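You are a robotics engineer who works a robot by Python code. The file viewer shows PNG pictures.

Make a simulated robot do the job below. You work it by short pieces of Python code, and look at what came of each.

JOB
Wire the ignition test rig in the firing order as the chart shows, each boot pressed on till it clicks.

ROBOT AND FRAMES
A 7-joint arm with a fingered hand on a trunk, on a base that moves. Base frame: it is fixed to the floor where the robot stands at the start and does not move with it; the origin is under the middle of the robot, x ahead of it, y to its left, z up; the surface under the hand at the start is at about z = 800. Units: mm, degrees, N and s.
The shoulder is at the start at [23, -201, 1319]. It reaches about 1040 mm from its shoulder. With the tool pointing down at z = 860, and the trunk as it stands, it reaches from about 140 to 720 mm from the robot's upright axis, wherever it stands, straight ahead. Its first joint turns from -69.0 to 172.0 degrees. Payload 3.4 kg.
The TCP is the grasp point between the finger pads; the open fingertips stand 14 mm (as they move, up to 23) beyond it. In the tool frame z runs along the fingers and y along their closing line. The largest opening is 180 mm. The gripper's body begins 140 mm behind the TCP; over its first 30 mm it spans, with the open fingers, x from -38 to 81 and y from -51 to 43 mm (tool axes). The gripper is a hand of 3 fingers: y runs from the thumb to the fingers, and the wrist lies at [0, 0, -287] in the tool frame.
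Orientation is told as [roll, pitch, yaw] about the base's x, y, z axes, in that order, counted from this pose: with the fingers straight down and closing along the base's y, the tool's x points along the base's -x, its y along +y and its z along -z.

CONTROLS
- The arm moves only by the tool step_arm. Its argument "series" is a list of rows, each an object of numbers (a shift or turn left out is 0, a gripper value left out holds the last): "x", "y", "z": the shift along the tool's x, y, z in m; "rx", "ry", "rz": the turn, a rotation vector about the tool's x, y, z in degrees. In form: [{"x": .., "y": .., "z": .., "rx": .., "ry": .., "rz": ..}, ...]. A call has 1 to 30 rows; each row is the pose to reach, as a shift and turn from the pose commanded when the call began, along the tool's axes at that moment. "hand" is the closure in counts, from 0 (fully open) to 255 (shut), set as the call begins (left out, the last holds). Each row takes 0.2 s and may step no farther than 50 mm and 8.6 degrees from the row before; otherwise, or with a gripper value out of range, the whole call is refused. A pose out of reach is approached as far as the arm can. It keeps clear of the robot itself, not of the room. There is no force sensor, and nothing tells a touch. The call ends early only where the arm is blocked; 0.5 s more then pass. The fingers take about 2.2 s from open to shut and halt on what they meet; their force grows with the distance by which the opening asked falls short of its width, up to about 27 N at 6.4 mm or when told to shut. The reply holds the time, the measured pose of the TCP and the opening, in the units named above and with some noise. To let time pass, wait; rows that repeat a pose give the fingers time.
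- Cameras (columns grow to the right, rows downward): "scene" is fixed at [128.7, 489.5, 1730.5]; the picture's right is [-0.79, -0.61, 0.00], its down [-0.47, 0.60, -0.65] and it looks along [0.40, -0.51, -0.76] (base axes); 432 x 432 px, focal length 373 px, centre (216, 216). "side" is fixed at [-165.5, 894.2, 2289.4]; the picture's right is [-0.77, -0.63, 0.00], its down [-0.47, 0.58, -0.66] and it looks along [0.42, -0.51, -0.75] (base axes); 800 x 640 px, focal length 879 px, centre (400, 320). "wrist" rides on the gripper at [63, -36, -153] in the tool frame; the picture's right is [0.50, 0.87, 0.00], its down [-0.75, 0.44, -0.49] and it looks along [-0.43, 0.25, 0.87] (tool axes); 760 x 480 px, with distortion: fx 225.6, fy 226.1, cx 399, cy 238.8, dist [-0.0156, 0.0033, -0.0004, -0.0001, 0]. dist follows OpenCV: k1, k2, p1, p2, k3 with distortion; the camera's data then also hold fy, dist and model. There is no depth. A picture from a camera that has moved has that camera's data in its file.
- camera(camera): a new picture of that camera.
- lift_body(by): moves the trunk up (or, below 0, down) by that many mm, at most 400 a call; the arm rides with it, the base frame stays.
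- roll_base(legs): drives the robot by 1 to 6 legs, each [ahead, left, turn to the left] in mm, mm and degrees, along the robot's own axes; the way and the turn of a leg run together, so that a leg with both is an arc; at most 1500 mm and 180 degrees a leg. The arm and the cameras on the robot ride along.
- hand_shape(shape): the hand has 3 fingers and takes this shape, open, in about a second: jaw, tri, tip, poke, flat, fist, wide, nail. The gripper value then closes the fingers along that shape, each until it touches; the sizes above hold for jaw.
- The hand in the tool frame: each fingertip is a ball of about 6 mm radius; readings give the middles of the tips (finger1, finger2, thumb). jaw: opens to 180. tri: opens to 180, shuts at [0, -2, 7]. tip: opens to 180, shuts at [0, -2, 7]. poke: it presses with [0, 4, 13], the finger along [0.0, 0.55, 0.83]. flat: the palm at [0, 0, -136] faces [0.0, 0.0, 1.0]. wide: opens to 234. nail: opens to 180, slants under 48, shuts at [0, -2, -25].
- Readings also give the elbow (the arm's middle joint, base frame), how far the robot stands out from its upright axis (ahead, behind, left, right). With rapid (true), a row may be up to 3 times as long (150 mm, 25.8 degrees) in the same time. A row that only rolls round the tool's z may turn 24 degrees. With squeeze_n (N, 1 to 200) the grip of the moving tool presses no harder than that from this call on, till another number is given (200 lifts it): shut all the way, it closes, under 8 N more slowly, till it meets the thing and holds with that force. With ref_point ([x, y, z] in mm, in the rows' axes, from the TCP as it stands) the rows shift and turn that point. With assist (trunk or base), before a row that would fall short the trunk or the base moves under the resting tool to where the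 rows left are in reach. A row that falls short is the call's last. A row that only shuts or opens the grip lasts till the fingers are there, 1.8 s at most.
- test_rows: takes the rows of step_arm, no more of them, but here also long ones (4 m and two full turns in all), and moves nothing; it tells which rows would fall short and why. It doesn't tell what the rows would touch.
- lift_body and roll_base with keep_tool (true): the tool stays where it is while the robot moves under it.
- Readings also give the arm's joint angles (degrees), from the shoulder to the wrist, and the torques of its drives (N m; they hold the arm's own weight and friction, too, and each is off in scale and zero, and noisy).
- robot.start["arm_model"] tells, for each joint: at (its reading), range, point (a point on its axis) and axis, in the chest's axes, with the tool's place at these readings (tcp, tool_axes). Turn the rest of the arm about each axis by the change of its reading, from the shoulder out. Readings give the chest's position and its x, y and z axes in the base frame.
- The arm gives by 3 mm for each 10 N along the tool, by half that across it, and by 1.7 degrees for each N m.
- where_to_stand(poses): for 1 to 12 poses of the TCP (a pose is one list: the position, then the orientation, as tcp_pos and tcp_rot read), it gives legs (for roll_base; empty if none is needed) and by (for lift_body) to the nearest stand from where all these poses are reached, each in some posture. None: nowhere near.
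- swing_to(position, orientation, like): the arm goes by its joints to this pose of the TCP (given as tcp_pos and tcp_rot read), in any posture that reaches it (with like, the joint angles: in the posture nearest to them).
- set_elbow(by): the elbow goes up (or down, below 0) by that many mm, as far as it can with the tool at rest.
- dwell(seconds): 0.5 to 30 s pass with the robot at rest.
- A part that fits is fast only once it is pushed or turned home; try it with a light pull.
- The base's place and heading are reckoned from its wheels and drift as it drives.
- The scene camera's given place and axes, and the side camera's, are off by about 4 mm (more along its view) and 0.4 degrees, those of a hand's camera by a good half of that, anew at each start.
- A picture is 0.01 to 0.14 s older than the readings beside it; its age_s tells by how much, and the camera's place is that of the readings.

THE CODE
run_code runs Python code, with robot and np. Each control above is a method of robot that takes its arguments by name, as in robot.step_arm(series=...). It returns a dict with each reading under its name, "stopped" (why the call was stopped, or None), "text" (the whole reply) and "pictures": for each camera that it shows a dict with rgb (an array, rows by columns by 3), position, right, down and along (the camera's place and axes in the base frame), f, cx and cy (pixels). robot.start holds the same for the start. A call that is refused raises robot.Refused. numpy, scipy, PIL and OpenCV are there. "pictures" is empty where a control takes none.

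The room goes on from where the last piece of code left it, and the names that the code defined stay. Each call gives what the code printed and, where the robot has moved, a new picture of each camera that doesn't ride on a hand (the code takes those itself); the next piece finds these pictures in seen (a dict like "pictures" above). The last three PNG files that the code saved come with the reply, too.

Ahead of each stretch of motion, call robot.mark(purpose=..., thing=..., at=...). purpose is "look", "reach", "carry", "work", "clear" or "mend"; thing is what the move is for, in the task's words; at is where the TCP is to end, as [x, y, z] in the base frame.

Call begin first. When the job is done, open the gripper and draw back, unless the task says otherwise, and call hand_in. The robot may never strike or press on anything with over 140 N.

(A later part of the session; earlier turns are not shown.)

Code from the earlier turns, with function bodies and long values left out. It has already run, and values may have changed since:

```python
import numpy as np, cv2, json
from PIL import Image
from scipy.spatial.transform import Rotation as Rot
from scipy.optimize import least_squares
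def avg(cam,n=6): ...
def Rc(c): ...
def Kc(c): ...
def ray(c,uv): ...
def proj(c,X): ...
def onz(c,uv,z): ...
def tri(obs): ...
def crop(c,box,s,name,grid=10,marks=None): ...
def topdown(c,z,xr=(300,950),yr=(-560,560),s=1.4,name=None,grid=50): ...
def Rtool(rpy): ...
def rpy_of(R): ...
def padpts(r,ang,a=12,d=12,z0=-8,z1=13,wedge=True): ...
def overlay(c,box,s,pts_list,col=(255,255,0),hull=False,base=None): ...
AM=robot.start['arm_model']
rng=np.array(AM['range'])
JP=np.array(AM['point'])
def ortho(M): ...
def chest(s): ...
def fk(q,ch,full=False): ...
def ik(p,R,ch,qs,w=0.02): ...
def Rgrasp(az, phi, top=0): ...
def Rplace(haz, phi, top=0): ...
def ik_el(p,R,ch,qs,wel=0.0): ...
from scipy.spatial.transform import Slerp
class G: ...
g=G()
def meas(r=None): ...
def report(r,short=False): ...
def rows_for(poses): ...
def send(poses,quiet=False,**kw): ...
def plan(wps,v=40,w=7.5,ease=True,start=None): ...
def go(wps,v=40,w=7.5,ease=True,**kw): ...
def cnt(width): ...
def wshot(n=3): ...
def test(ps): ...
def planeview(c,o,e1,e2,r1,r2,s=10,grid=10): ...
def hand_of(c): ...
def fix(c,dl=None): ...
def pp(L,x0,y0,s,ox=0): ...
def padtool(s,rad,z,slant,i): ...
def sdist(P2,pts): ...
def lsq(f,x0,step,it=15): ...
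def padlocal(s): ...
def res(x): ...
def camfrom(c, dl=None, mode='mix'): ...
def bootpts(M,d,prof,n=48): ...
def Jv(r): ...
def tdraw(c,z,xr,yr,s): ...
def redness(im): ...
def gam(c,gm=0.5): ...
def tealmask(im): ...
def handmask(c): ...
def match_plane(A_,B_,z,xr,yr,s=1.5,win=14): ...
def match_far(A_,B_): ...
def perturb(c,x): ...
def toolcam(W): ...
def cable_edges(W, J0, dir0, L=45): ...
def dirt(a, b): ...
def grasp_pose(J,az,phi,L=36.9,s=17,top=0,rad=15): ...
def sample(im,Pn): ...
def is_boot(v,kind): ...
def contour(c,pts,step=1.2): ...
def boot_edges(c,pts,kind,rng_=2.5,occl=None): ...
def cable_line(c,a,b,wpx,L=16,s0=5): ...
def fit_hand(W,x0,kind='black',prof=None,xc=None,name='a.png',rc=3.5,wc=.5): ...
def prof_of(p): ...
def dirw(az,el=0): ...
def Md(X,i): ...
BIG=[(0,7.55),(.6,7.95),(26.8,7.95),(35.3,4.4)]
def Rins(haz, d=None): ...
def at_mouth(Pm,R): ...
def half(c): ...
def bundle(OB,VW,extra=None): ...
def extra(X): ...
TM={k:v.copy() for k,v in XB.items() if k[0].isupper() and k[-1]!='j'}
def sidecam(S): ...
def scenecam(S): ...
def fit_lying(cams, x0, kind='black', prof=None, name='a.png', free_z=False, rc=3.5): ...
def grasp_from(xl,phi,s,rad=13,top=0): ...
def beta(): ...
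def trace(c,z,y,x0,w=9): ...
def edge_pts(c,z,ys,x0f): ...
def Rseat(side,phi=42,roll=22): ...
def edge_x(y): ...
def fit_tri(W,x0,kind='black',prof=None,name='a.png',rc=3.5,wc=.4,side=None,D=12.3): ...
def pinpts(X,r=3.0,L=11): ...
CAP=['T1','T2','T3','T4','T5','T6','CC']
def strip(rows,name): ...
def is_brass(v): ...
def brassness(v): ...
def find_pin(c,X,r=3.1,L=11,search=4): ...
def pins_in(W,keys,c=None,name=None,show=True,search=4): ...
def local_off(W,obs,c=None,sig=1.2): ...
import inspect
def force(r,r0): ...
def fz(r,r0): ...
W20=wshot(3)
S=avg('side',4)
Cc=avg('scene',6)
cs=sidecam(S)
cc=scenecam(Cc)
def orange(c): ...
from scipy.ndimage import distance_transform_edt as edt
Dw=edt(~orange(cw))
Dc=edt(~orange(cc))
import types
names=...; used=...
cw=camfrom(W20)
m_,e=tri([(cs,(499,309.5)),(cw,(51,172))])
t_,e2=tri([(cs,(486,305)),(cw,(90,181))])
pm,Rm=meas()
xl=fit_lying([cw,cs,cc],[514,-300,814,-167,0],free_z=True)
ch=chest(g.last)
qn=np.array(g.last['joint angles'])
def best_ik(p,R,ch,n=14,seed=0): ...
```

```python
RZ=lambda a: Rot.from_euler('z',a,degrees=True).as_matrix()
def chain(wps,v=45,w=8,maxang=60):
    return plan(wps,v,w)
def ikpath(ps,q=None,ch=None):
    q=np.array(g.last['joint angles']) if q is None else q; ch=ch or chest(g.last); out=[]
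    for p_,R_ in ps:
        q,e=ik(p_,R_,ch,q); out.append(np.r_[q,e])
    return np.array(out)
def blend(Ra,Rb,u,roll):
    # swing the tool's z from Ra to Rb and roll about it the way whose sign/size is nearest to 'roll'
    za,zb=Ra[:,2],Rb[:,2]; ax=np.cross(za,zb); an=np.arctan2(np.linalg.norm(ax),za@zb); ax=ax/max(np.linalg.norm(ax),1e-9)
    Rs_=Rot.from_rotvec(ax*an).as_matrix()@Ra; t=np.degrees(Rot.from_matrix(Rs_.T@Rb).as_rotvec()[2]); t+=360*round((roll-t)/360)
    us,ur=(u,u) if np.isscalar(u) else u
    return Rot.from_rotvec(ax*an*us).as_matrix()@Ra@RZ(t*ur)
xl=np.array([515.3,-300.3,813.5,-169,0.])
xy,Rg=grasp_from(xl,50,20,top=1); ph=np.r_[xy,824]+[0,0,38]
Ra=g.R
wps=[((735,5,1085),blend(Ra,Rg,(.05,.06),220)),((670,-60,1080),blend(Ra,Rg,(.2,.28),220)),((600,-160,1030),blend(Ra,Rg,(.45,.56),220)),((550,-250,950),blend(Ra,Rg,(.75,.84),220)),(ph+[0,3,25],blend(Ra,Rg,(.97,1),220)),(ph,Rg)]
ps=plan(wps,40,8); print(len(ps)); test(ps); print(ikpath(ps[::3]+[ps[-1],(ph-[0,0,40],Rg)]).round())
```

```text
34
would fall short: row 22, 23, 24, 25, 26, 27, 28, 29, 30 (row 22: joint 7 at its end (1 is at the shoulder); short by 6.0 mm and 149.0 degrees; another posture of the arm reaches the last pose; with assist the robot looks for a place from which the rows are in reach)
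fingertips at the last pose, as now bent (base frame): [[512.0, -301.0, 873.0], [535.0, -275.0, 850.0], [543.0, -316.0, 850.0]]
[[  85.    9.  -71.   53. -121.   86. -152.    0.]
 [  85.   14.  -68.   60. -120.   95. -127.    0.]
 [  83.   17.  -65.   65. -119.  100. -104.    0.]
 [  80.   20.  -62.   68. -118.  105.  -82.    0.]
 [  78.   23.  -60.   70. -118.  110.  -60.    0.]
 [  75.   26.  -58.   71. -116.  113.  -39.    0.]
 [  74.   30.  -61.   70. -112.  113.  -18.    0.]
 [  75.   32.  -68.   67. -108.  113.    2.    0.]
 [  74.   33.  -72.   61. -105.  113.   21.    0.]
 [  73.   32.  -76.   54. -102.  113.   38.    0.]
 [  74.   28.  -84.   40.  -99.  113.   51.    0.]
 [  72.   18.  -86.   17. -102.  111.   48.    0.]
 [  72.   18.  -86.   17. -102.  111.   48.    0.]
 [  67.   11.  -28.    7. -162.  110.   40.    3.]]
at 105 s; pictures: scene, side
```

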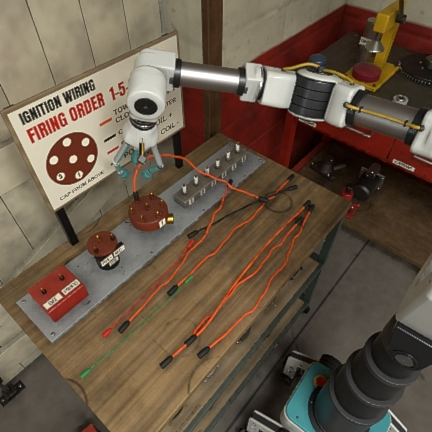

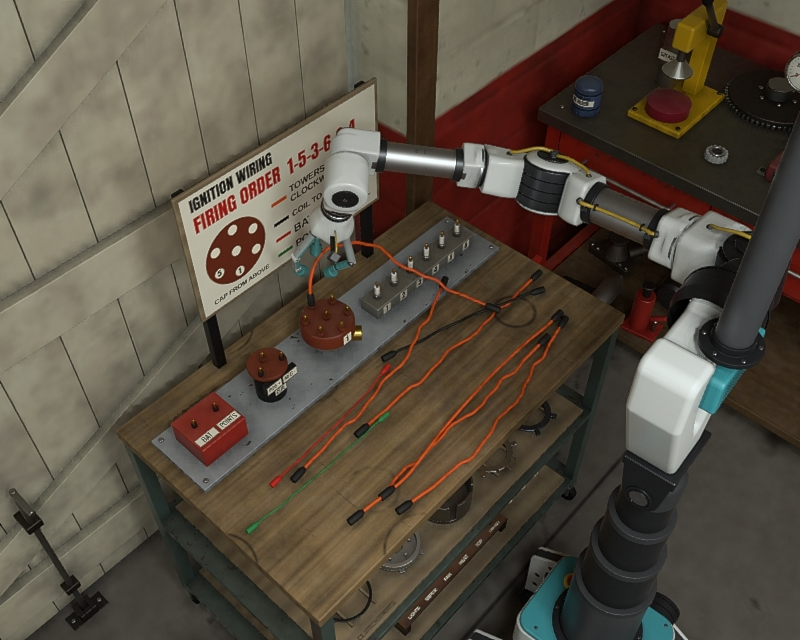

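```python
def rows_for(poses):
    out=[]; prev=np.zeros(3)
    for p_,R_ in poses:
        d_=g.R.T@(np.array(p_)-g.p)/1000; v=np.degrees(Rot.from_matrix(g.R.T@R_).as_rotvec()); n=np.linalg.norm(v)
        if n>1e-6:
            v2=v/n*(n-360)
            if np.linalg.norm(v2-prev)<np.linalg.norm(v-prev): v=v2
        prev=v
        out.append(dict(x=float(d_[0]),y=float(d_[1]),z=float(d_[2]),rx=float(v[0]),ry=float(v[1]),rz=float(v[2])))
    return out
ch=chest(g.last)
def minj6(p_,R_,ch,q):
    def f(q):
        a,b=fk(q,ch); return np.r_[a-p_,Rot.from_matrix(b@R_.T).as_rotvec()*300,q[5]*.004]
    r=least_squares(f,q,bounds=(rng[:,0]+1,np.r_[rng[:5,1]-1,150,171])); return r.x.round(),np.linalg.norm(r.fun[:6]).round(1)
qs=np.array([72,25,-80,30,-102,105,48.])
for phi in (42,46,50,54):
    xy,Rg=grasp_from(xl,phi,20,top=1)
    for sh in ((50,0,0),(50,0,-50),(50,0,50),(50,150,0),(50,-100,0)):
        print(phi,sh,*minj6(np.r_[xy,820],Rg,(ch[0]+sh,ch[1]),qs))
xy,Rg=grasp_from(xl,48,20,top=1)
print(robot.where_to_stand(poses=[list(np.r_[xy,820,rpy_of(Rg)])])['text'])
```

```text
42 (50, 0, 0) [  72.   13. -146.   12.  -46.  107.   44.] 0.0
42 (50, 0, -50) [  82.   18. -146.   30.  -46.  104.   50.] 0.0
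42 (50, 0, 50) [  61.   11.  -28.    7. -163.  110.   41.] 13.6
42 (50, 150, 0) [  65.   22.  -32.    7. -163.  111.   28.] 16.9
42 (50, -100, 0) [  72.    6. -146.   14.  -42.  107.   53.] 0.0
46 (50, 0, 0) [  79.   18. -146.   30.  -46.   98.   51.] 0.0
46 (50, 0, -50) [  87.   22. -146.   40.  -47.   98.   54.] 0.0
46 (50, 0, 50) [  63.   11.  -36.    3. -154.  106.   40.] 0.0
46 (50, 150, 0) [  65.   23.  -31.    7. -163.  109.   28.] 3.9
46 (50, -100, 0) [  79.   11. -146.   31.  -41.   97.   59.] 0.0
50 (50, 0, 0) [  84.   22. -146.   40.  -47.   90.   54.] 0.0
50 (50, 0, -50) [  90.   25. -146.   48.  -48.   92.   57.] 0.0
50 (50, 0, 50) [  75.   18. -146.   28.  -45.   91.   50.] 0.0
50 (50, 150, 0) [  77.   28. -146.   22.  -50.   96.   36.] 0.0
50 (50, -100, 0) [  84.   14. -146.   42.  -42.   90.   62.] 0.0
54 (50, 0, 0) [  87.   25. -146.   48.  -48.   84.   57.] 0.0
54 (50, 0, -50) [  94.   27. -146.   55.  -49.   86.   60.] 0.0
54 (50, 0, 50) [  80.   22. -146.   39.  -46.   83.   54.] 0.0
54 (50, 150, 0) [  83.   33. -146.   34.  -51.   88.   40.] 0.0
54 (50, -100, 0) [  87.   17. -146.   50.  -43.   83.   65.] 0.0
legs: []
by: -400.0
at 105 s; pictures: scene, side
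```

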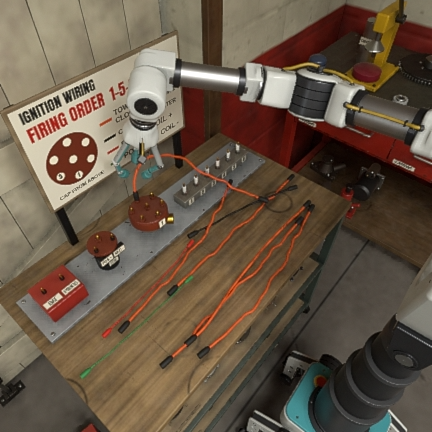

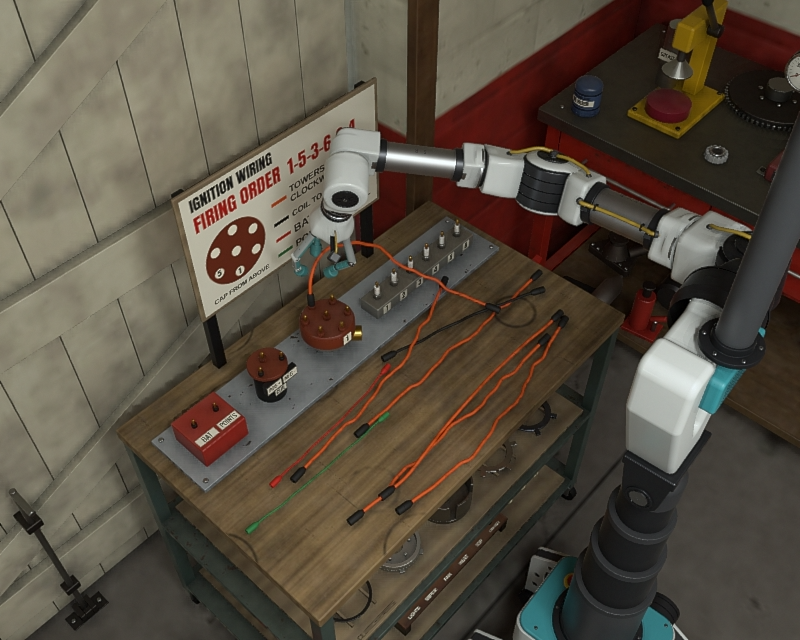

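```python
xy,Rg=grasp_from(xl,47,20,top=1); ph=np.r_[xy,824]+[0,0,38]
robot.mark(purpose="reach",thing="the other boot of the orange lead for plug 6",at=list(ph.round()))
r=robot.roll_base(legs=[[50,0,0]],keep_tool=True); g.last=r; report(r); print(r['robot x, y, heading'])
Ra=g.R
wps=[((735,5,1085),blend(Ra,Rg,(.05,.06),220)),((670,-60,1080),blend(Ra,Rg,(.16,.28),220)),((605,-160,1020),blend(Ra,Rg,(.38,.56),220)),((555,-250,940),blend(Ra,Rg,(.68,.84),220)),(ph+[2,3,22],blend(Ra,Rg,(.95,1),220)),(ph,Rg)]
ps=plan(wps,40,8); print(len(ps)); test(ps[::2]+[ps[-1],(ph-[0,0,44],Rg)])
```

```text
t 106.3 pos [ 761.8   21.9 1054.2] err [-1.7  0.7  0.6] rot [-0.1 -0.1 -0.1] w 36.9 stop None
  q [83.3, 13.2, -72.8, 66.1, -120.9, 88.7, -146.3] tau [29.92, -2.25, 9.15, 3.03, 0.91, -0.25, 0.05] elbow [450.4, -255.9, 1283.6] tips [[20.9, 11.5, 7.4], [-20.5, 12.0, 6.4], [0.4, -25.5, 6.9]] chest [56.2, -3.1, 1320.6]
[46.3, -2.7, 0.2]
34
every row is in reach
fingertips at the last pose, as now bent (base frame): [[512.0, -300.0, 830.0], [535.0, -275.0, 806.0], [543.0, -317.0, 805.0]]
at 106 s; pictures: scene, side
```

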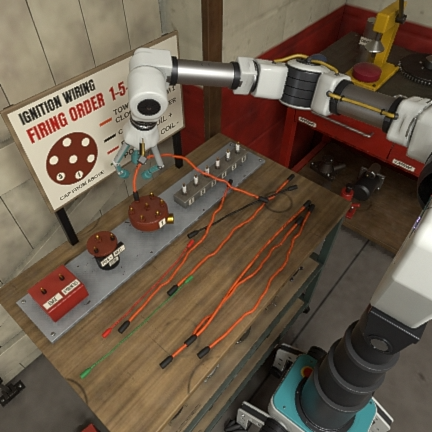

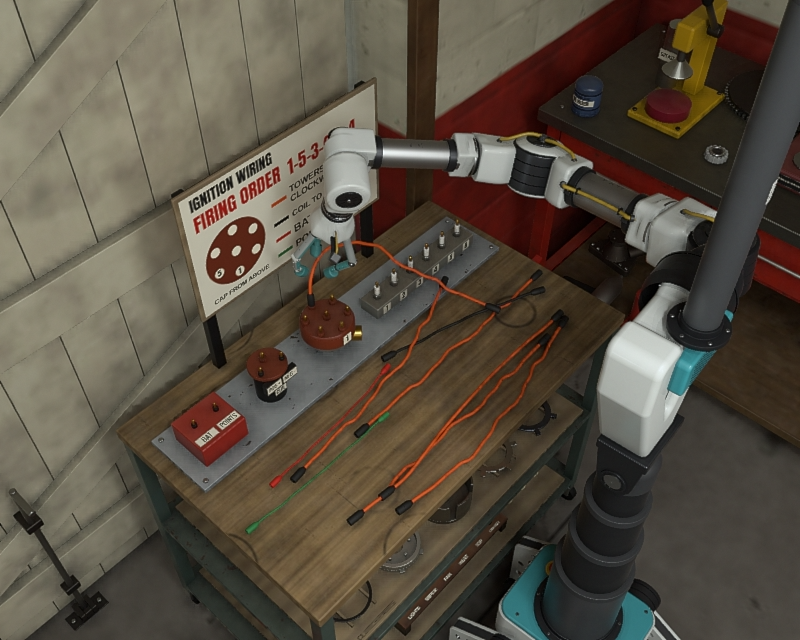

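```python
W21=wshot(3); obs,ims=pins_in(W21,[k for k in CAP if k!='T6']+['P1']); print('off',local_off(W21,obs,sig=3))
obs0,_=pins_in(W20,[k for k in CAP if k!='T6']+['P1']); print('off before',local_off(W20,obs0,sig=3))
r=send(ps,hand=cnt(24))
W22=wshot(3); Image.fromarray(W22['rgb']).resize((1520,960),Image.BICUBIC).save('w.png')
xl2=fit_lying([camfrom(W22),camfrom(W21)],xl,free_z=True)
```

```text
T1 [0.7  1.92] 1.0 -0.21;  T2 [-0.07  1.47] 0.81 0.02;  T4 [0.53 1.82] 0.96 -0.12;  T5 [1.43 2.42] 1.0 -0.35;  CC [0.5  1.66] 1.0 -0.2;
off [ 1.33598005 -0.86758373  0.95554735]
  T1 [0.55 1.3 ] 0.96 0.08;  T2 [0.27 0.99] 0.86 0.15;  T3 [1.   1.23] 0.95 -0.41;  T4 [0.29 1.18] 0.91 -0.2;  T5 [1.79 1.36] 0.91 -0.01;  CC [0.8  1.02] 0.91 -0.28;
off before [ 0.73538324 -0.02789288  1.98848152]
t 114.8 pos [ 535.2 -296.2  861.3] err [ 0.2  0.3 -0.7] rot [ 0.   0.  -0.1] w 23.9 stop None
  q [73.1, 28.5, -98.2, 39.7, -86.6, 110.7, 61.2] tau [28.85, 1.67, 6.41, 1.52, 0.96, 0.2, 0.07] elbow [410.3, -355.8, 1208.9] tips [[15.8, 8.9, 7.3], [-16.2, 9.3, 7.2], [-0.8, -18.3, 7.5]] chest [57.3, -6.4, 1317.2]
mouth [ 516.4 -299.8  811.9] az,el [-169.8   -2.6] tail [ 551.1 -293.6  813.5] [19, 57]
at 115 s; pictures: scene, side, w.png, a.png
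```

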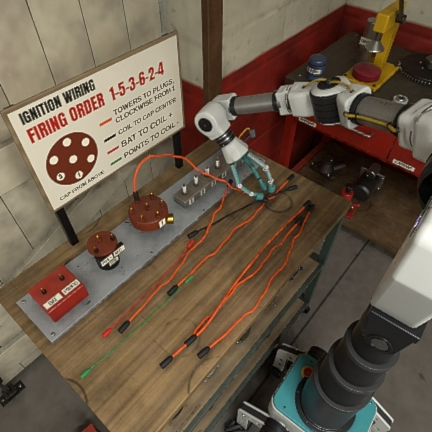

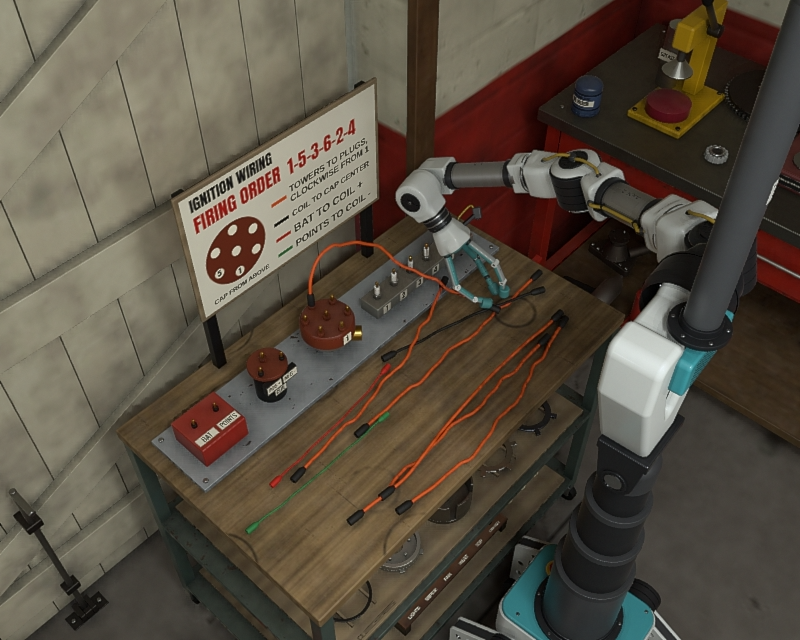

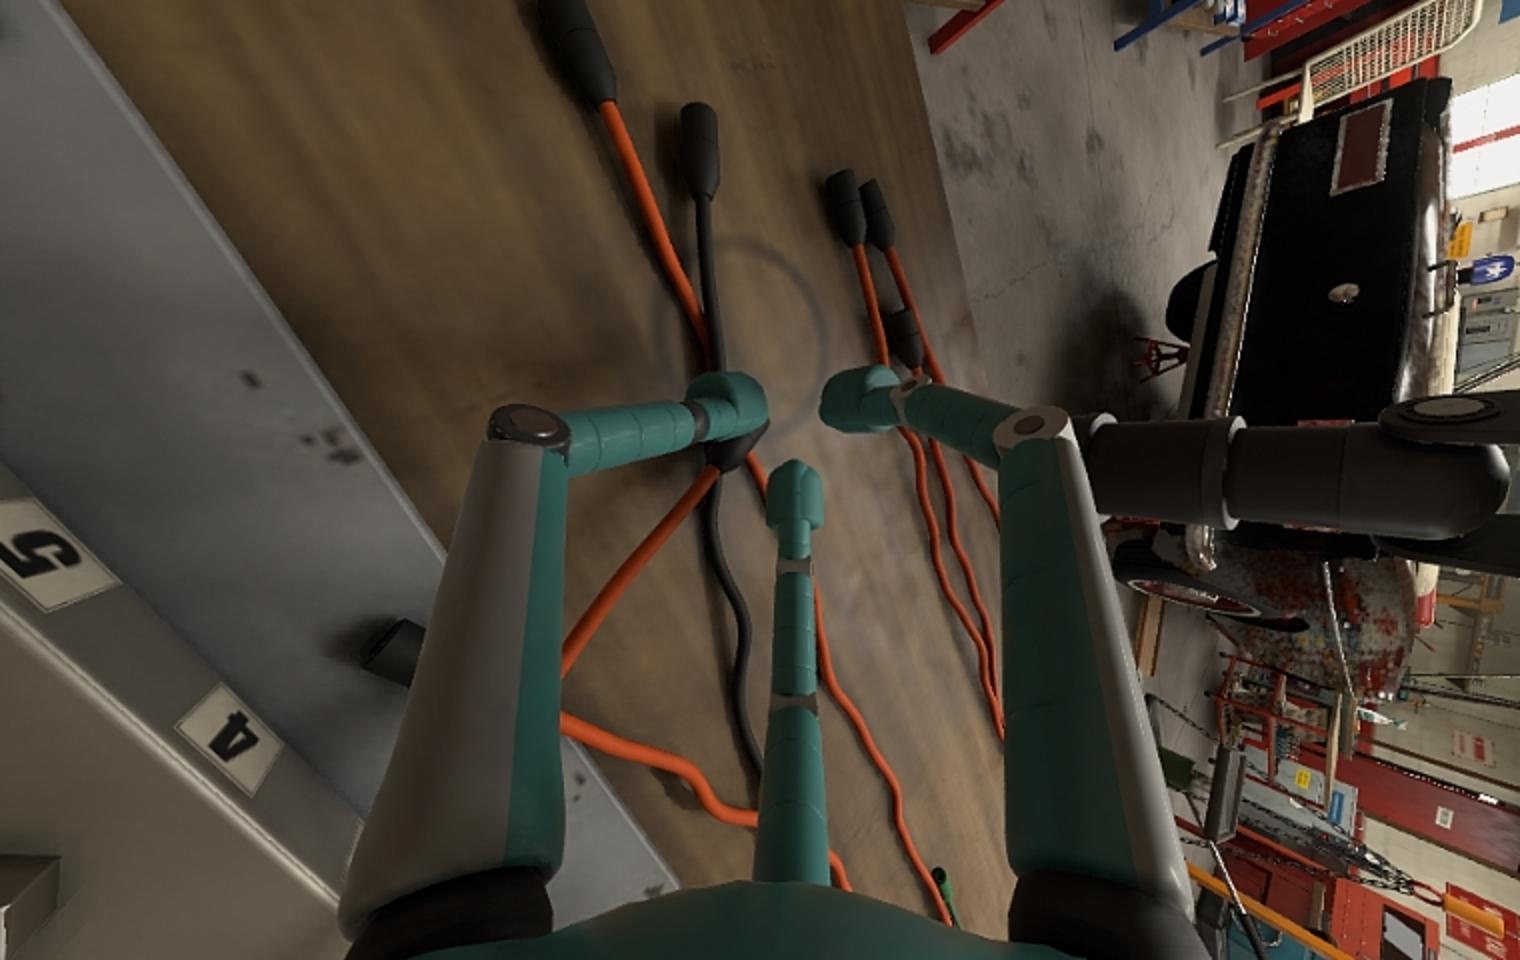

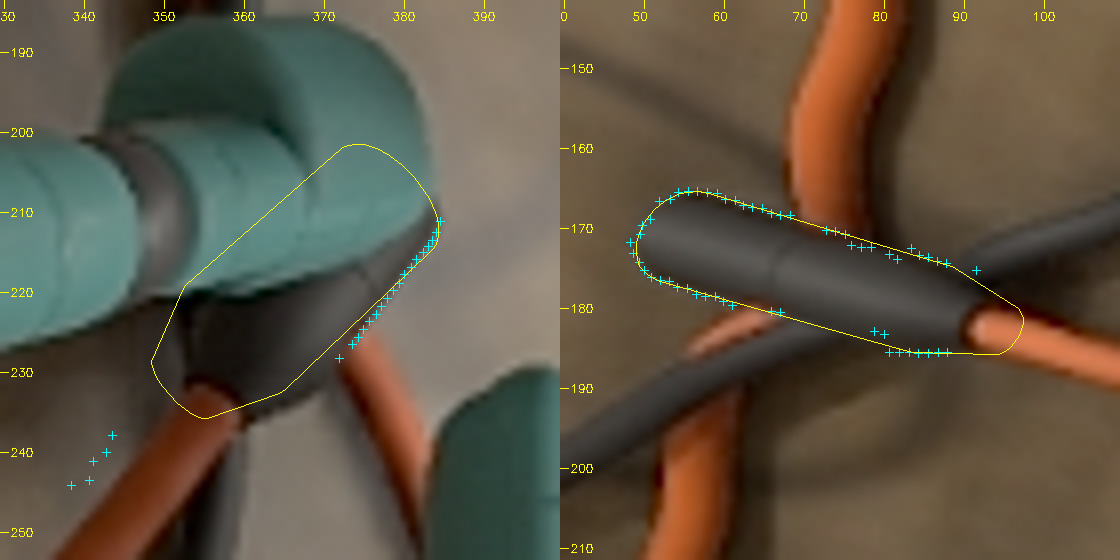

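```python
c22,c21=camfrom(W22),camfrom(W21)
print(tri([(c22,(356,234)),(c21,(92.5,182.5))]))
xl2=fit_lying([c22,c21],[515.5,-299.5,813.5,-170,-8],free_z=True)
topdown(c22,803,(480,600),(-360,-240),6,'t.png',grid=10); 
a_=topdown(c21,803,(480,600),(-360,-240),6,None,grid=10); b_=topdown(c22,803,(480,600),(-360,-240),6,None,grid=10); Image.fromarray(np.hstack([a_,b_])).save('t.png')
```

```text
(array([ 550.06237878, -291.12753737,  816.8853748 ]), [array([ 0.1, -0. ]), array([0.1, 0. ])])
mouth [ 516.8 -300.4  811.1] az,el [-164.1  -11. ] tail [ 550.2 -291.   817.8] [26, 52]
at 115 s; pictures: a.png, t.png
```

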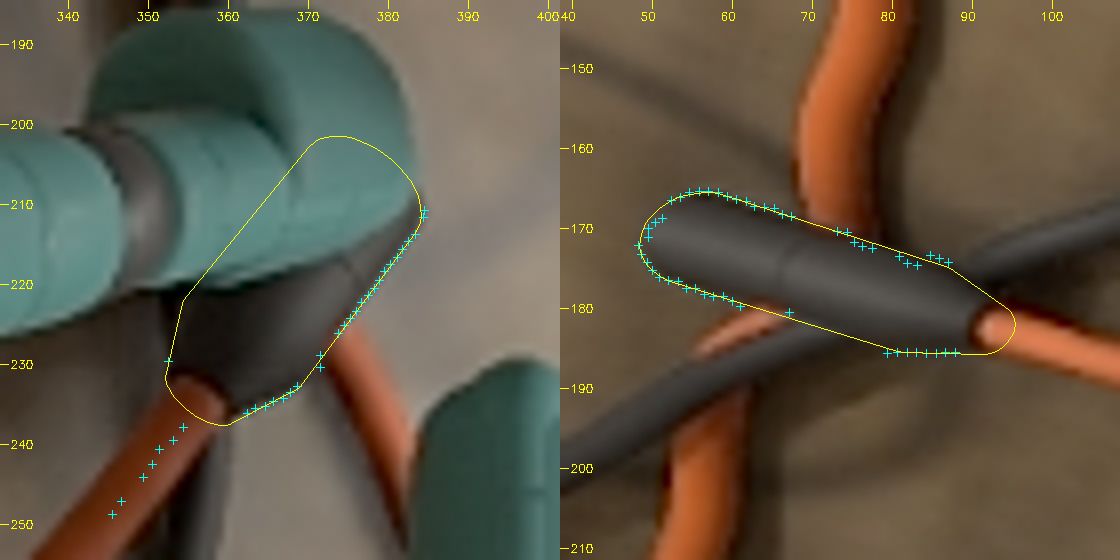

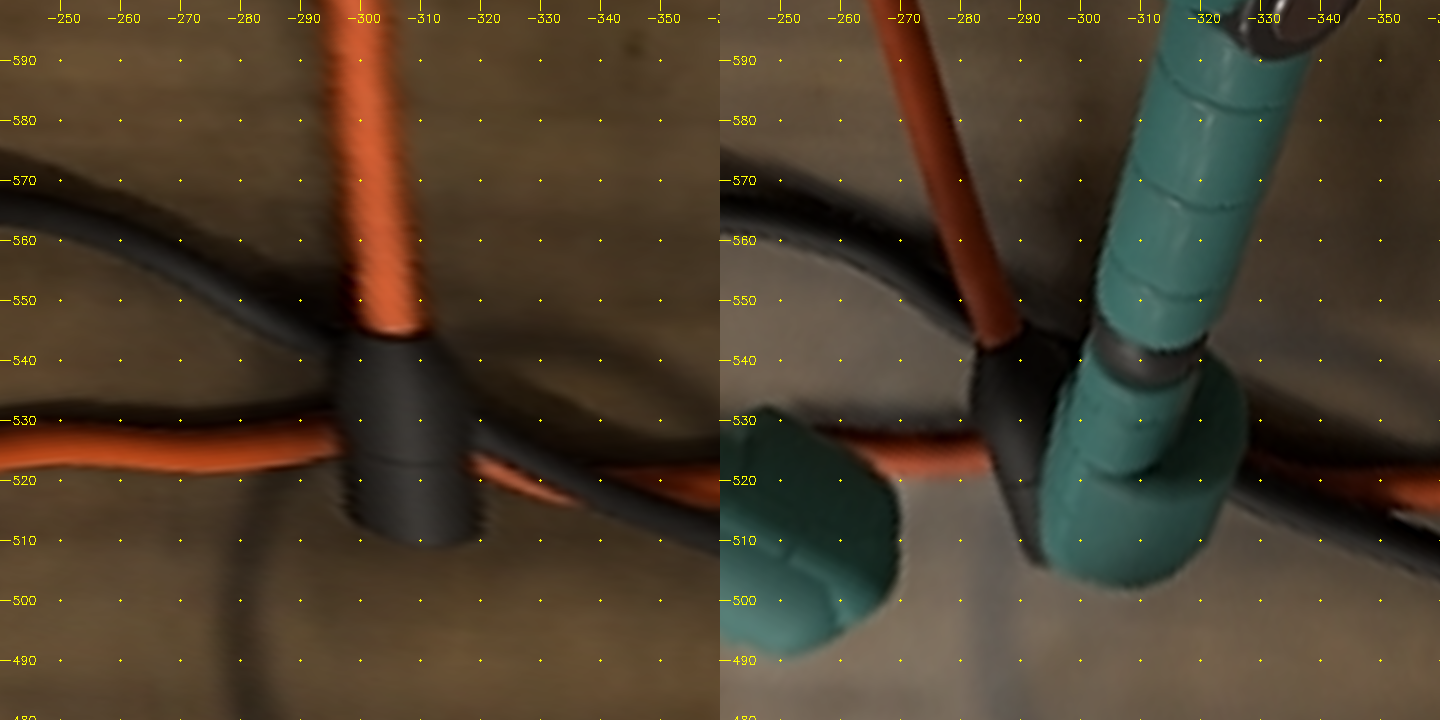

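```python
def dirh(a,b,top): return RZ(120*top)@dirt(a,b)
def angs(d_,top):
    v=RZ(-120*top)@d_; return np.degrees(np.arctan2(-v[1],v[2])),np.degrees(np.arcsin(v[0]))
TOPI={0:2,1:0}
def fit_in(W,x0,top,mode='tri',kind='black',prof=None,name='a.png',rc=3.5,wc=.4,quiet=False):
    prof=prof or BIG; c=toolcam(W); x=np.array(x0,float); L=prof[-1][0]; tp=np.array(g.last['fingertips']); it_=TOPI[top]; lo=[i for i in range(3) if i!=it_]
    for it,rg in enumerate((4,2.5,1.5)):
        M,d=x[:3],dirh(x[3],x[4],top); a=proj(c,M-d*L); b=proj(c,M-d*(L+15)); u=(b-a)/np.linalg.norm(b-a)
        def occl(e,teal): return (teal and e[1]<223) or ((e-a)@u>-1.5 and abs((e-a)@[u[1],-u[0]])<rc*1.7)
        Ee=boot_edges(c,bootpts(M,d,prof),kind,rg,occl).reshape(-1,2); Cl=cable_line(c,a,b,2*rc*225.6/np.linalg.norm(M-d*(L+8)-c['position']),L=12)
        def f(x):
            M,d=x[:3],dirh(x[3],x[4],top); a=proj(c,M-d*L); b=proj(c,M-d*(L+15)); u=(b-a)/np.linalg.norm(b-a); n=np.array([-u[1],u[0]])
            r=sdist(proj(c,bootpts(M,d,prof)),Ee) if len(Ee) else np.zeros(0); r=np.sign(r)*np.sqrt(np.log1p((r/.5)**2))*.5; ds=np.linalg.norm(np.cross(tp-M,d),axis=1)
            rl=(Cl-a)@n; rl=np.sign(rl)*np.sqrt(np.log1p((rl/.7)**2))*.7
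            return np.r_[r,rl*wc,x[4]*.02,(x[3]-x0[3])*.005,(x[:3]-x0[:3])*.02,(ds[lo[0]]-ds[lo[1]])*.9,(ds[it_]-ds[lo].mean())*(.6 if mode=='tri' else .03)]
        x,r_=lsq(f,x,np.array([.1,.1,.1,.3,.3]),10)
    M,d=x[:3],dirh(x[3],x[4],top); rv=(tp-M)-np.outer((tp-M)@d,d); ru=rv/np.linalg.norm(rv,axis=1)[:,None]
    up=np.array([0,0,1.])-d*d[2]; up=-up/np.linalg.norm(up); be=np.degrees(np.arcsin(np.clip(-(ru[lo]@up),-1,1)))
    g.be=be; g.rms=np.sqrt(np.mean(r_**2)); g.ne=len(Ee); g.s=-(tp-M)@d
    if not quiet: print('mouth',M.round(2),'pitch,yaw',x[3:].round(1),'n',len(Ee),len(Cl),'rms',g.rms.round(2),'s',g.s.round(1),'dist',np.linalg.norm(rv,axis=1).round(1),'under',be.round())
    box=(355,180,440,260); im=crop(gam(c,.7),box,6,None,marks=np.vstack([Ee,Cl]),grid=0); im=overlay(c,box,6,[bootpts(M,d,prof)],hull=True,base=im)
    if name: Image.fromarray(im).save(name)
    g.bx=x; g.M=M; g.d=d; return im
def predict(xw,top):
    pm,Rm=meas(); return np.r_[Rm.T@(xw[:3]-pm),angs(Rm.T@dirw(xw[3],xw[4]),top)]
db=dirw(xl2[3],xl2[4]); Rg=Rot.from_rotvec(db*np.radians(0)).as_matrix()@Rgrasp(xl2[3],46.5,1)
upt=Rg@RZ(120)@np.array([0,-1.,0])
pg=xl2[:3]-db*18.5+upt*1.66-Rg[:,2]*7; print(pg)
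robot.mark(purpose="reach",thing="the other boot of the orange lead for plug 6",at=list(pg.round()))
ps=[(pg+[0,0,z],Rot.from_matrix([g.R,Rg]).mean([z/40,1-z/40]).as_matrix()) for z in (32,19,10,4,0)]+[(pg+[0,0,-1],Rg)]
r0=g.last; r=send(ps); print(fz(r,r0).round(1))
r0=g.last; r=send([(pg+[0,0,z],Rg) for z in (-1.3,-1.6,-2,-2)],hand=cnt(13),squeeze_n=3); print(fz(r,r0).round(1))
W=wshot(3); im=fit_in(W,predict(xl2,1),1,'pinch'); pm,Rm=meas(); print(pm+Rm@g.M,Rm@g.d,[(pm+Rm@np.array(t)).round(1) for t in r['fingertips']])
crop(gam(W,.8),(300,150,500,300),5,'w.png')
```

```text
[ 537.77138272 -294.4970098   820.81932388]
t 116.2 pos [ 537.8 -294.6  820.7] err [ 0.  -0.1  0.9] rot [-0.1  0.  -0.3] w 23.9 stop None
  q [70.4, 22.9, -100.2, 31.6, -89.3, 108.0, 54.2] tau [28.07, 0.69, 5.52, 1.07, 1.03, -0.06, 0.08] elbow [415.5, -323.1, 1185.8] tips [[15.8, 8.9, 7.3], [-16.2, 9.3, 7.2], [-0.8, -18.3, 7.5]] chest [56.4, -4.3, 1318.2]
[0.6 0.  1.9]
t 117.7 pos [ 538.  -294.6  820. ] err [ 0.2 -0.1  1.2] rot [-0.1  0.  -0.3] w 15.9 stop None
  q [70.3, 22.9, -100.2, 31.5, -89.3, 107.9, 54.0] tau [27.66, 2.09, 5.68, 1.17, 1.03, -0.02, 0.1] elbow [415.5, -323.1, 1185.8] tips [[12.8, 8.4, 6.5], [-10.9, 7.0, 7.0], [0.7, -14.0, 6.5]] chest [56.3, -4.3, 1318.2]
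[0.3 0.2 0.1]
mouth [ 9.61  6.21 22.42] pitch,yaw [35.6  2.3] n 34 5 rms 0.17 s [10.7 22.2 23.8] dist [12.4 12.9 13.2] under [20. 27.]
[ 514.98781618 -300.41362597  811.61588399] [-0.95589505 -0.22479625 -0.18902725] [array([ 522.8, -297.9,  825.8]), array([ 534.4, -283.7,  810.8]), array([ 541.5, -306.6,  810.9])]
at 118 s; pictures: scene, side, a.png, w.png
```

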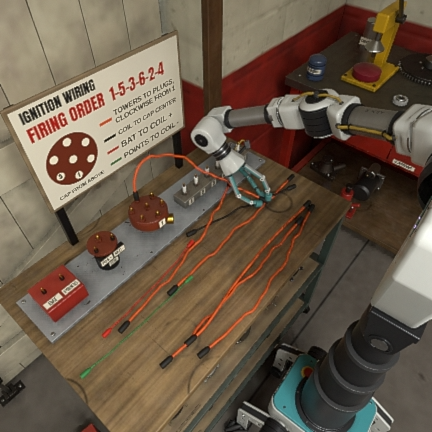

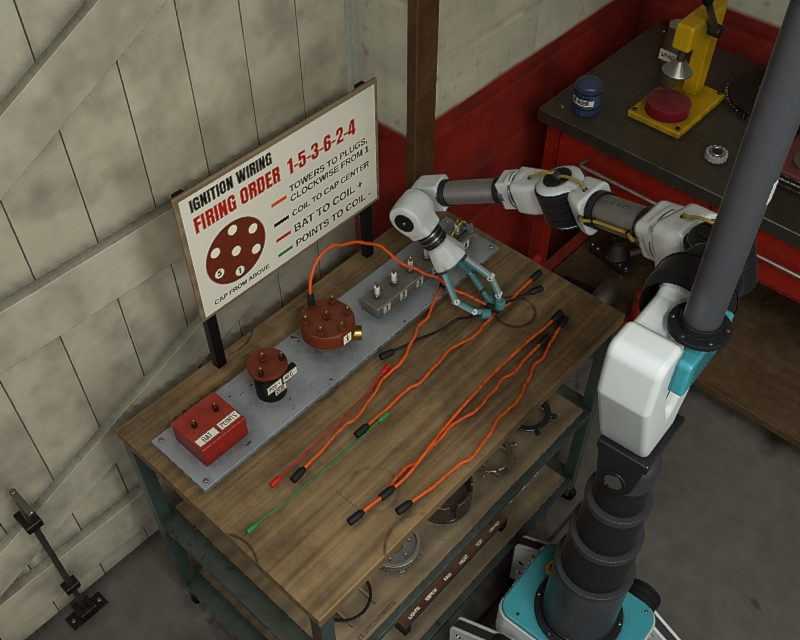

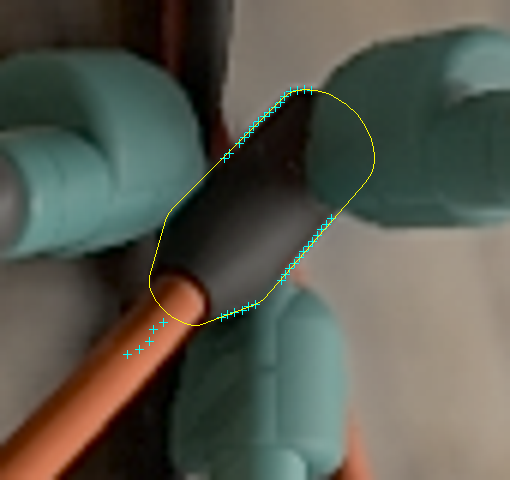

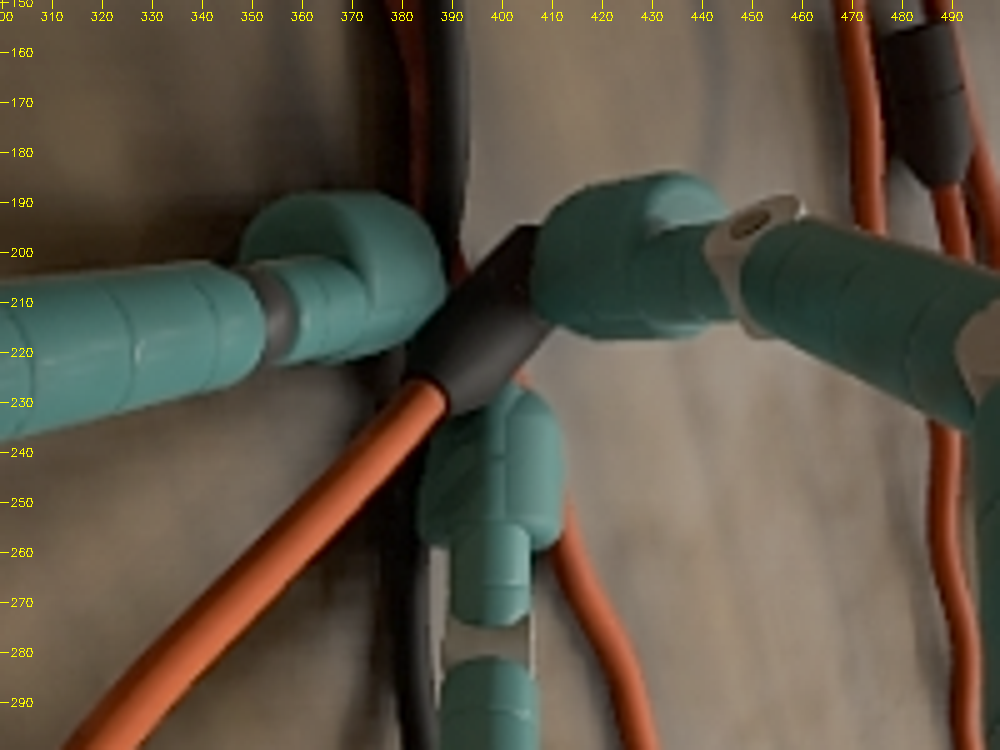

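```python
robot.mark(purpose="carry",thing="the other boot of the orange lead, to plug 6",at=[725,-420,935])
r=send([(pg+[0,0,z],Rg) for z in (-1.5,-.5,.5,2,6,13,22,30)],hand=255,squeeze_n=8)
W=wshot(3); im=fit_in(W,g.bx+[-1.5,-1,1,-6,0],1,'tri')
crop(gam(W,.8),(300,150,500,300),4,'w.png')
```

```text
t 119.9 pos [ 536.7 -293.9  851.1] err [-1.1  0.6  0.3] rot [-0.1  0.  -0.3] w 15.7 stop None
  q [72.8, 26.1, -99.6, 38.1, -88.7, 110.1, 57.3] tau [29.81, 2.49, 6.49, 1.54, 1.14, 0.31, 0.11] elbow [411.8, -341.3, 1203.2] tips [[12.5, 6.5, 7.8], [-9.3, 6.2, 6.0], [0.6, -11.9, 5.6]] chest [56.5, -4.4, 1318.1]
mouth [ 7.77  4.33 24.2 ] pitch,yaw [25.8  0.7] n 39 6 rms 0.16 s [12.5 22.3 23.1] dist [11.8 11.4 11.3] under [22. 27.]
at 120 s; pictures: scene, side, a.png, w.png
```

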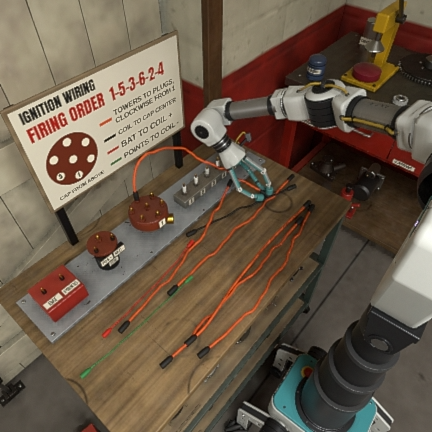

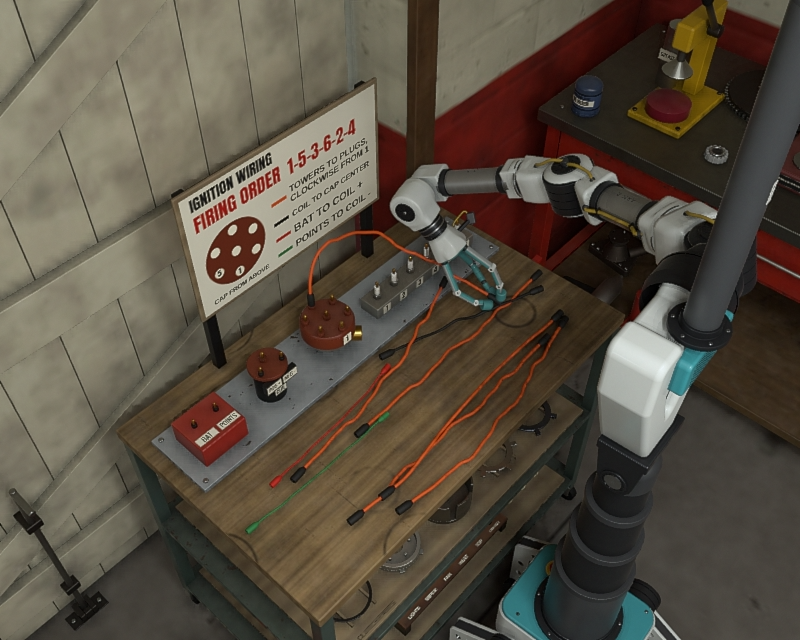

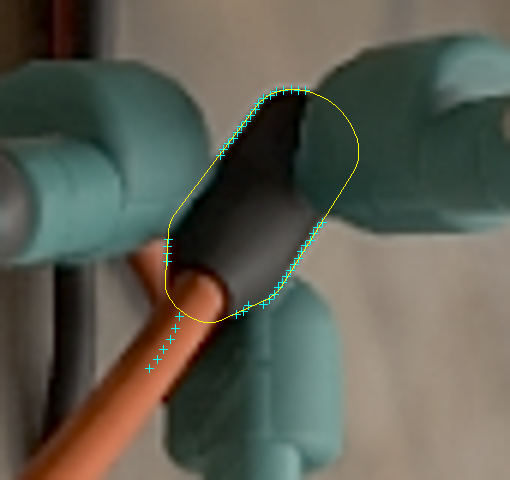

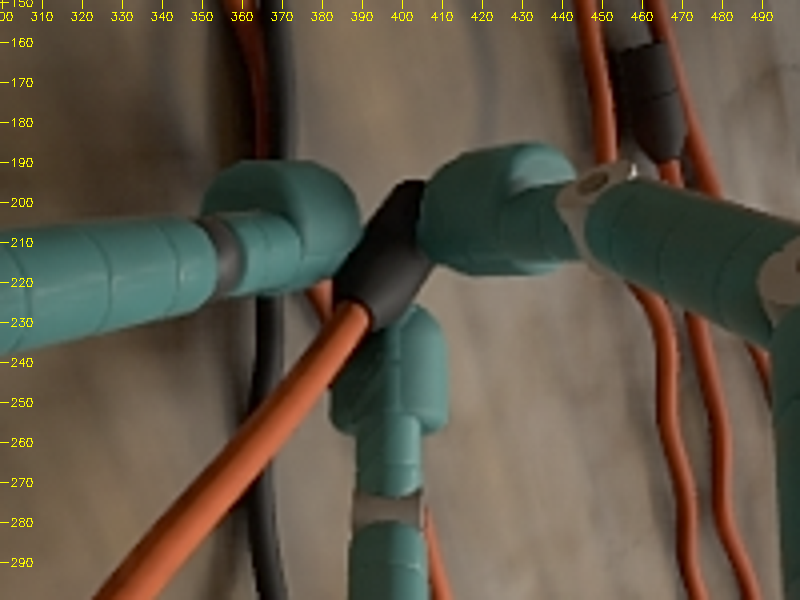

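```python
def carry_wps(mouths,us,Rb):
    Sf=Slerp([0,1],Rot.from_matrix([g.R,Rb])); return [at_mouth(m_,Sf(u_).as_matrix()) for m_,u_ in zip(mouths,us)]
PL=['P1','P2','P3','P4','P5','P6']; g.done=['T6']
def hover(key,top,keys,kind='black',prof=None,rc=3.5,big=True):
    W=wshot(3); im=fit_in(W,g.bx,top,'tri',kind,prof,None,rc); obs,ims=pins_in(W,[k for k in keys if k not in g.done]); off=local_off(W,obs,sig=2)
    pm,Rm=meas(); pm=(pm+g.p)/2; g.tgt=TM[key]+off; g.mo=pm+Rm@g.M; g.W=W
    print('off',off.round(2),'mouth-target',(g.mo-g.tgt).round(2),'axis',(Rm@g.d).round(3))
    if big:
        a_=crop(gam(W,.85),(250,90,550,330),2,None,grid=0,marks=proj(camfrom(W),[TM[k]+off for k in keys]))
        Image.fromarray(np.hstack([a_,im])).save('a.png')
    return W
dI=dirh(23,0,1)
Rb=Rins(55,dI); T_=TM['P6']
wps=carry_wps([(545,-315,880),(610,-355,925),(685,-398,935),T_+[-2,1,34],T_+[0,0,27]],[.1,.42,.85,1,1],Rb)
ps=plan(wps,30,6.5); print(len(ps)); rr=test(ps+[(ps[-1][0]-[0,0,50],Rb)])
if 'every row' in rr['text']:
    r=send(ps,hand=255,squeeze_n=11); W=hover('P6',1,PL)
```

```text
15
every row is in reach
fingertips at the last pose, as now bent (base frame): [[718.0, -422.0, 881.0], [719.0, -402.0, 889.0], [736.0, -414.0, 889.0]]
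t 123.4 pos [ 722.6 -414.5  942. ] err [-1.4 -0.1  1.1] rot [-0.1 -0.  -0.1] w 15.8 stop None
  q [71.9, 56.8, -78.3, 53.6, -75.4, 69.4, -4.0] tau [22.94, 8.17, 8.72, 2.38, 1.33, -0.32, 0.12] elbow [298.0, -505.5, 1249.4] tips [[10.4, 7.3, 6.9], [-9.3, 6.2, 6.0], [0.7, -11.1, 5.2]] chest [56.4, -8.4, 1318.2]
mouth [ 7.31  3.56 24.41] pitch,yaw [23.9 -1.5] n 37 6 rms 0.19 s [14.2 22.4 22.6] dist [11.3 11.  10.8] under [28. 19.]
  P6 [-2.07 -1.25] 0.86 0.15;
off [ 2.15 -0.08  0.02] mouth-target [-2.04  0.37 27.62] axis [ 0.013 -0.029 -0.999]
at 123 s; pictures: scene, side, a.png
```

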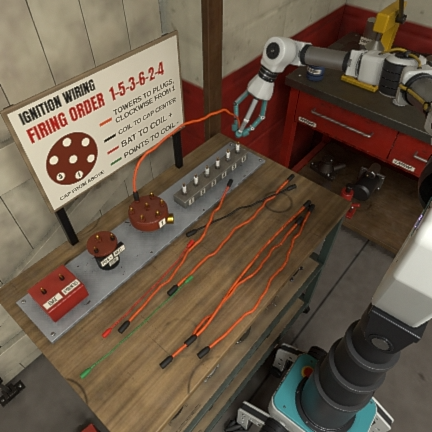

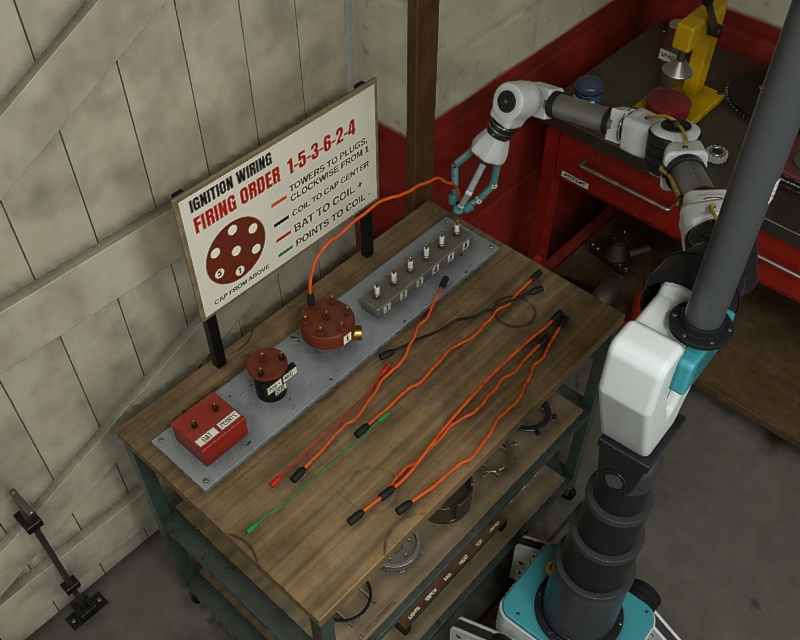

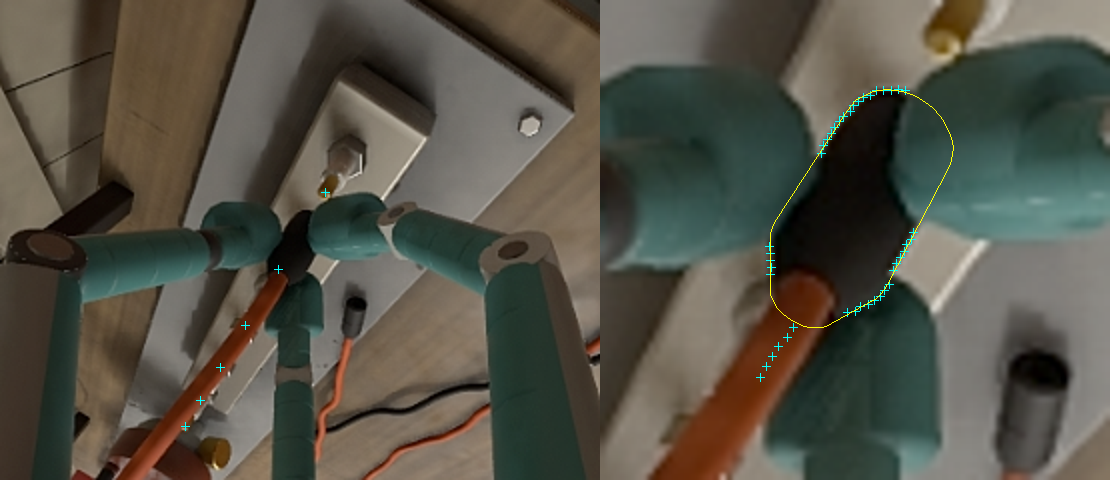

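```python
def state(top,r0,kind,prof,rc,tag):
    r=g.last; pm,Rm=meas(); W=wshot(2); im=fit_in(W,g.bx,top,'tri',kind,prof,None,rc,quiet=True); F=fz(r,r0); mo=pm+Rm@g.M-g.tgt
    print(tag,'err',(pm-g.p).round(1),'F',F.round(1),'mouth',mo.round(1),'M',g.M.round(1),g.bx[3:].round(),'w',r['gripper_width'],'rms',g.rms.round(2),g.ne); g.ims.append(im); return F,mo
def press(top,what,kind='black',prof=None,rc=3.5,deep=22.5,seat=11.3,sq=14,entry=True):
    g.ims=[]
    if entry:
        g.pA=g.p+(g.tgt-g.mo); g.RA=g.R; h=g.p[2]-g.pA[2]
        robot.mark(purpose="work",thing=what,at=list((g.pA-[0,0,seat]).round()))
        send([(g.pA+[0,0,z],g.RA) for z in (h*.72,h*.4,5.5,3.5)],hand=255,squeeze_n=sq,quiet=True); g.r0=g.last
        send([(g.pA-[0,0,z],g.RA) for z in (0,3.5)],quiet=True); F,mo=state(top,g.r0,kind,prof,rc,'in')
        if F[2]>6 or mo[2]>-.8: print('NOT IN'); Image.fromarray(np.hstack(g.ims)).save('a.png'); return False
    send([(g.pA-[0,0,z],g.RA) for z in np.linspace(7.5,deep,5)],quiet=True); F,mo=state(top,g.r0,kind,prof,rc,'home')
    if mo[2]>-seat+2.6: print('NOT HOME'); Image.fromarray(np.hstack(g.ims)).save('a.png'); return False
    send([(g.pA-[0,0,z],g.RA) for z in ((deep+seat)/2,seat,seat-3.3)],quiet=True); F,mo=state(top,g.r0,kind,prof,rc,'pull')
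    Image.fromarray(np.hstack(g.ims)).save('a.png'); return F[2]<-4 and mo[2]<-seat+2.4
print(press(1,"orange lead's boot onto plug 6"))
```

```text
in err [-0.8 -1.3  2.3] F [-0.7 -0.2  3.1] mouth [-0.7 -1.1 -0.8] M [ 6.9  4.  23.5] [22. -1.] w 15.3 rms 0.17 33
home err [-0.8 -1.5 10.3] F [-4.5 -1.7 16.5] mouth [ -1.   -0.5 -10.8] M [ 5.9  4.4 22.7] [22.  0.] w 16.6 rms 0.21 33
pull err [ 0.3 -0.6 -1.7] F [-0.2  0.8 -3. ] mouth [-0.3 -0.8 -9.3] M [ 7.2  4.5 23.2] [22. -0.] w 15.7 rms 0.18 35
False
at 128 s; pictures: scene, side, a.png
```

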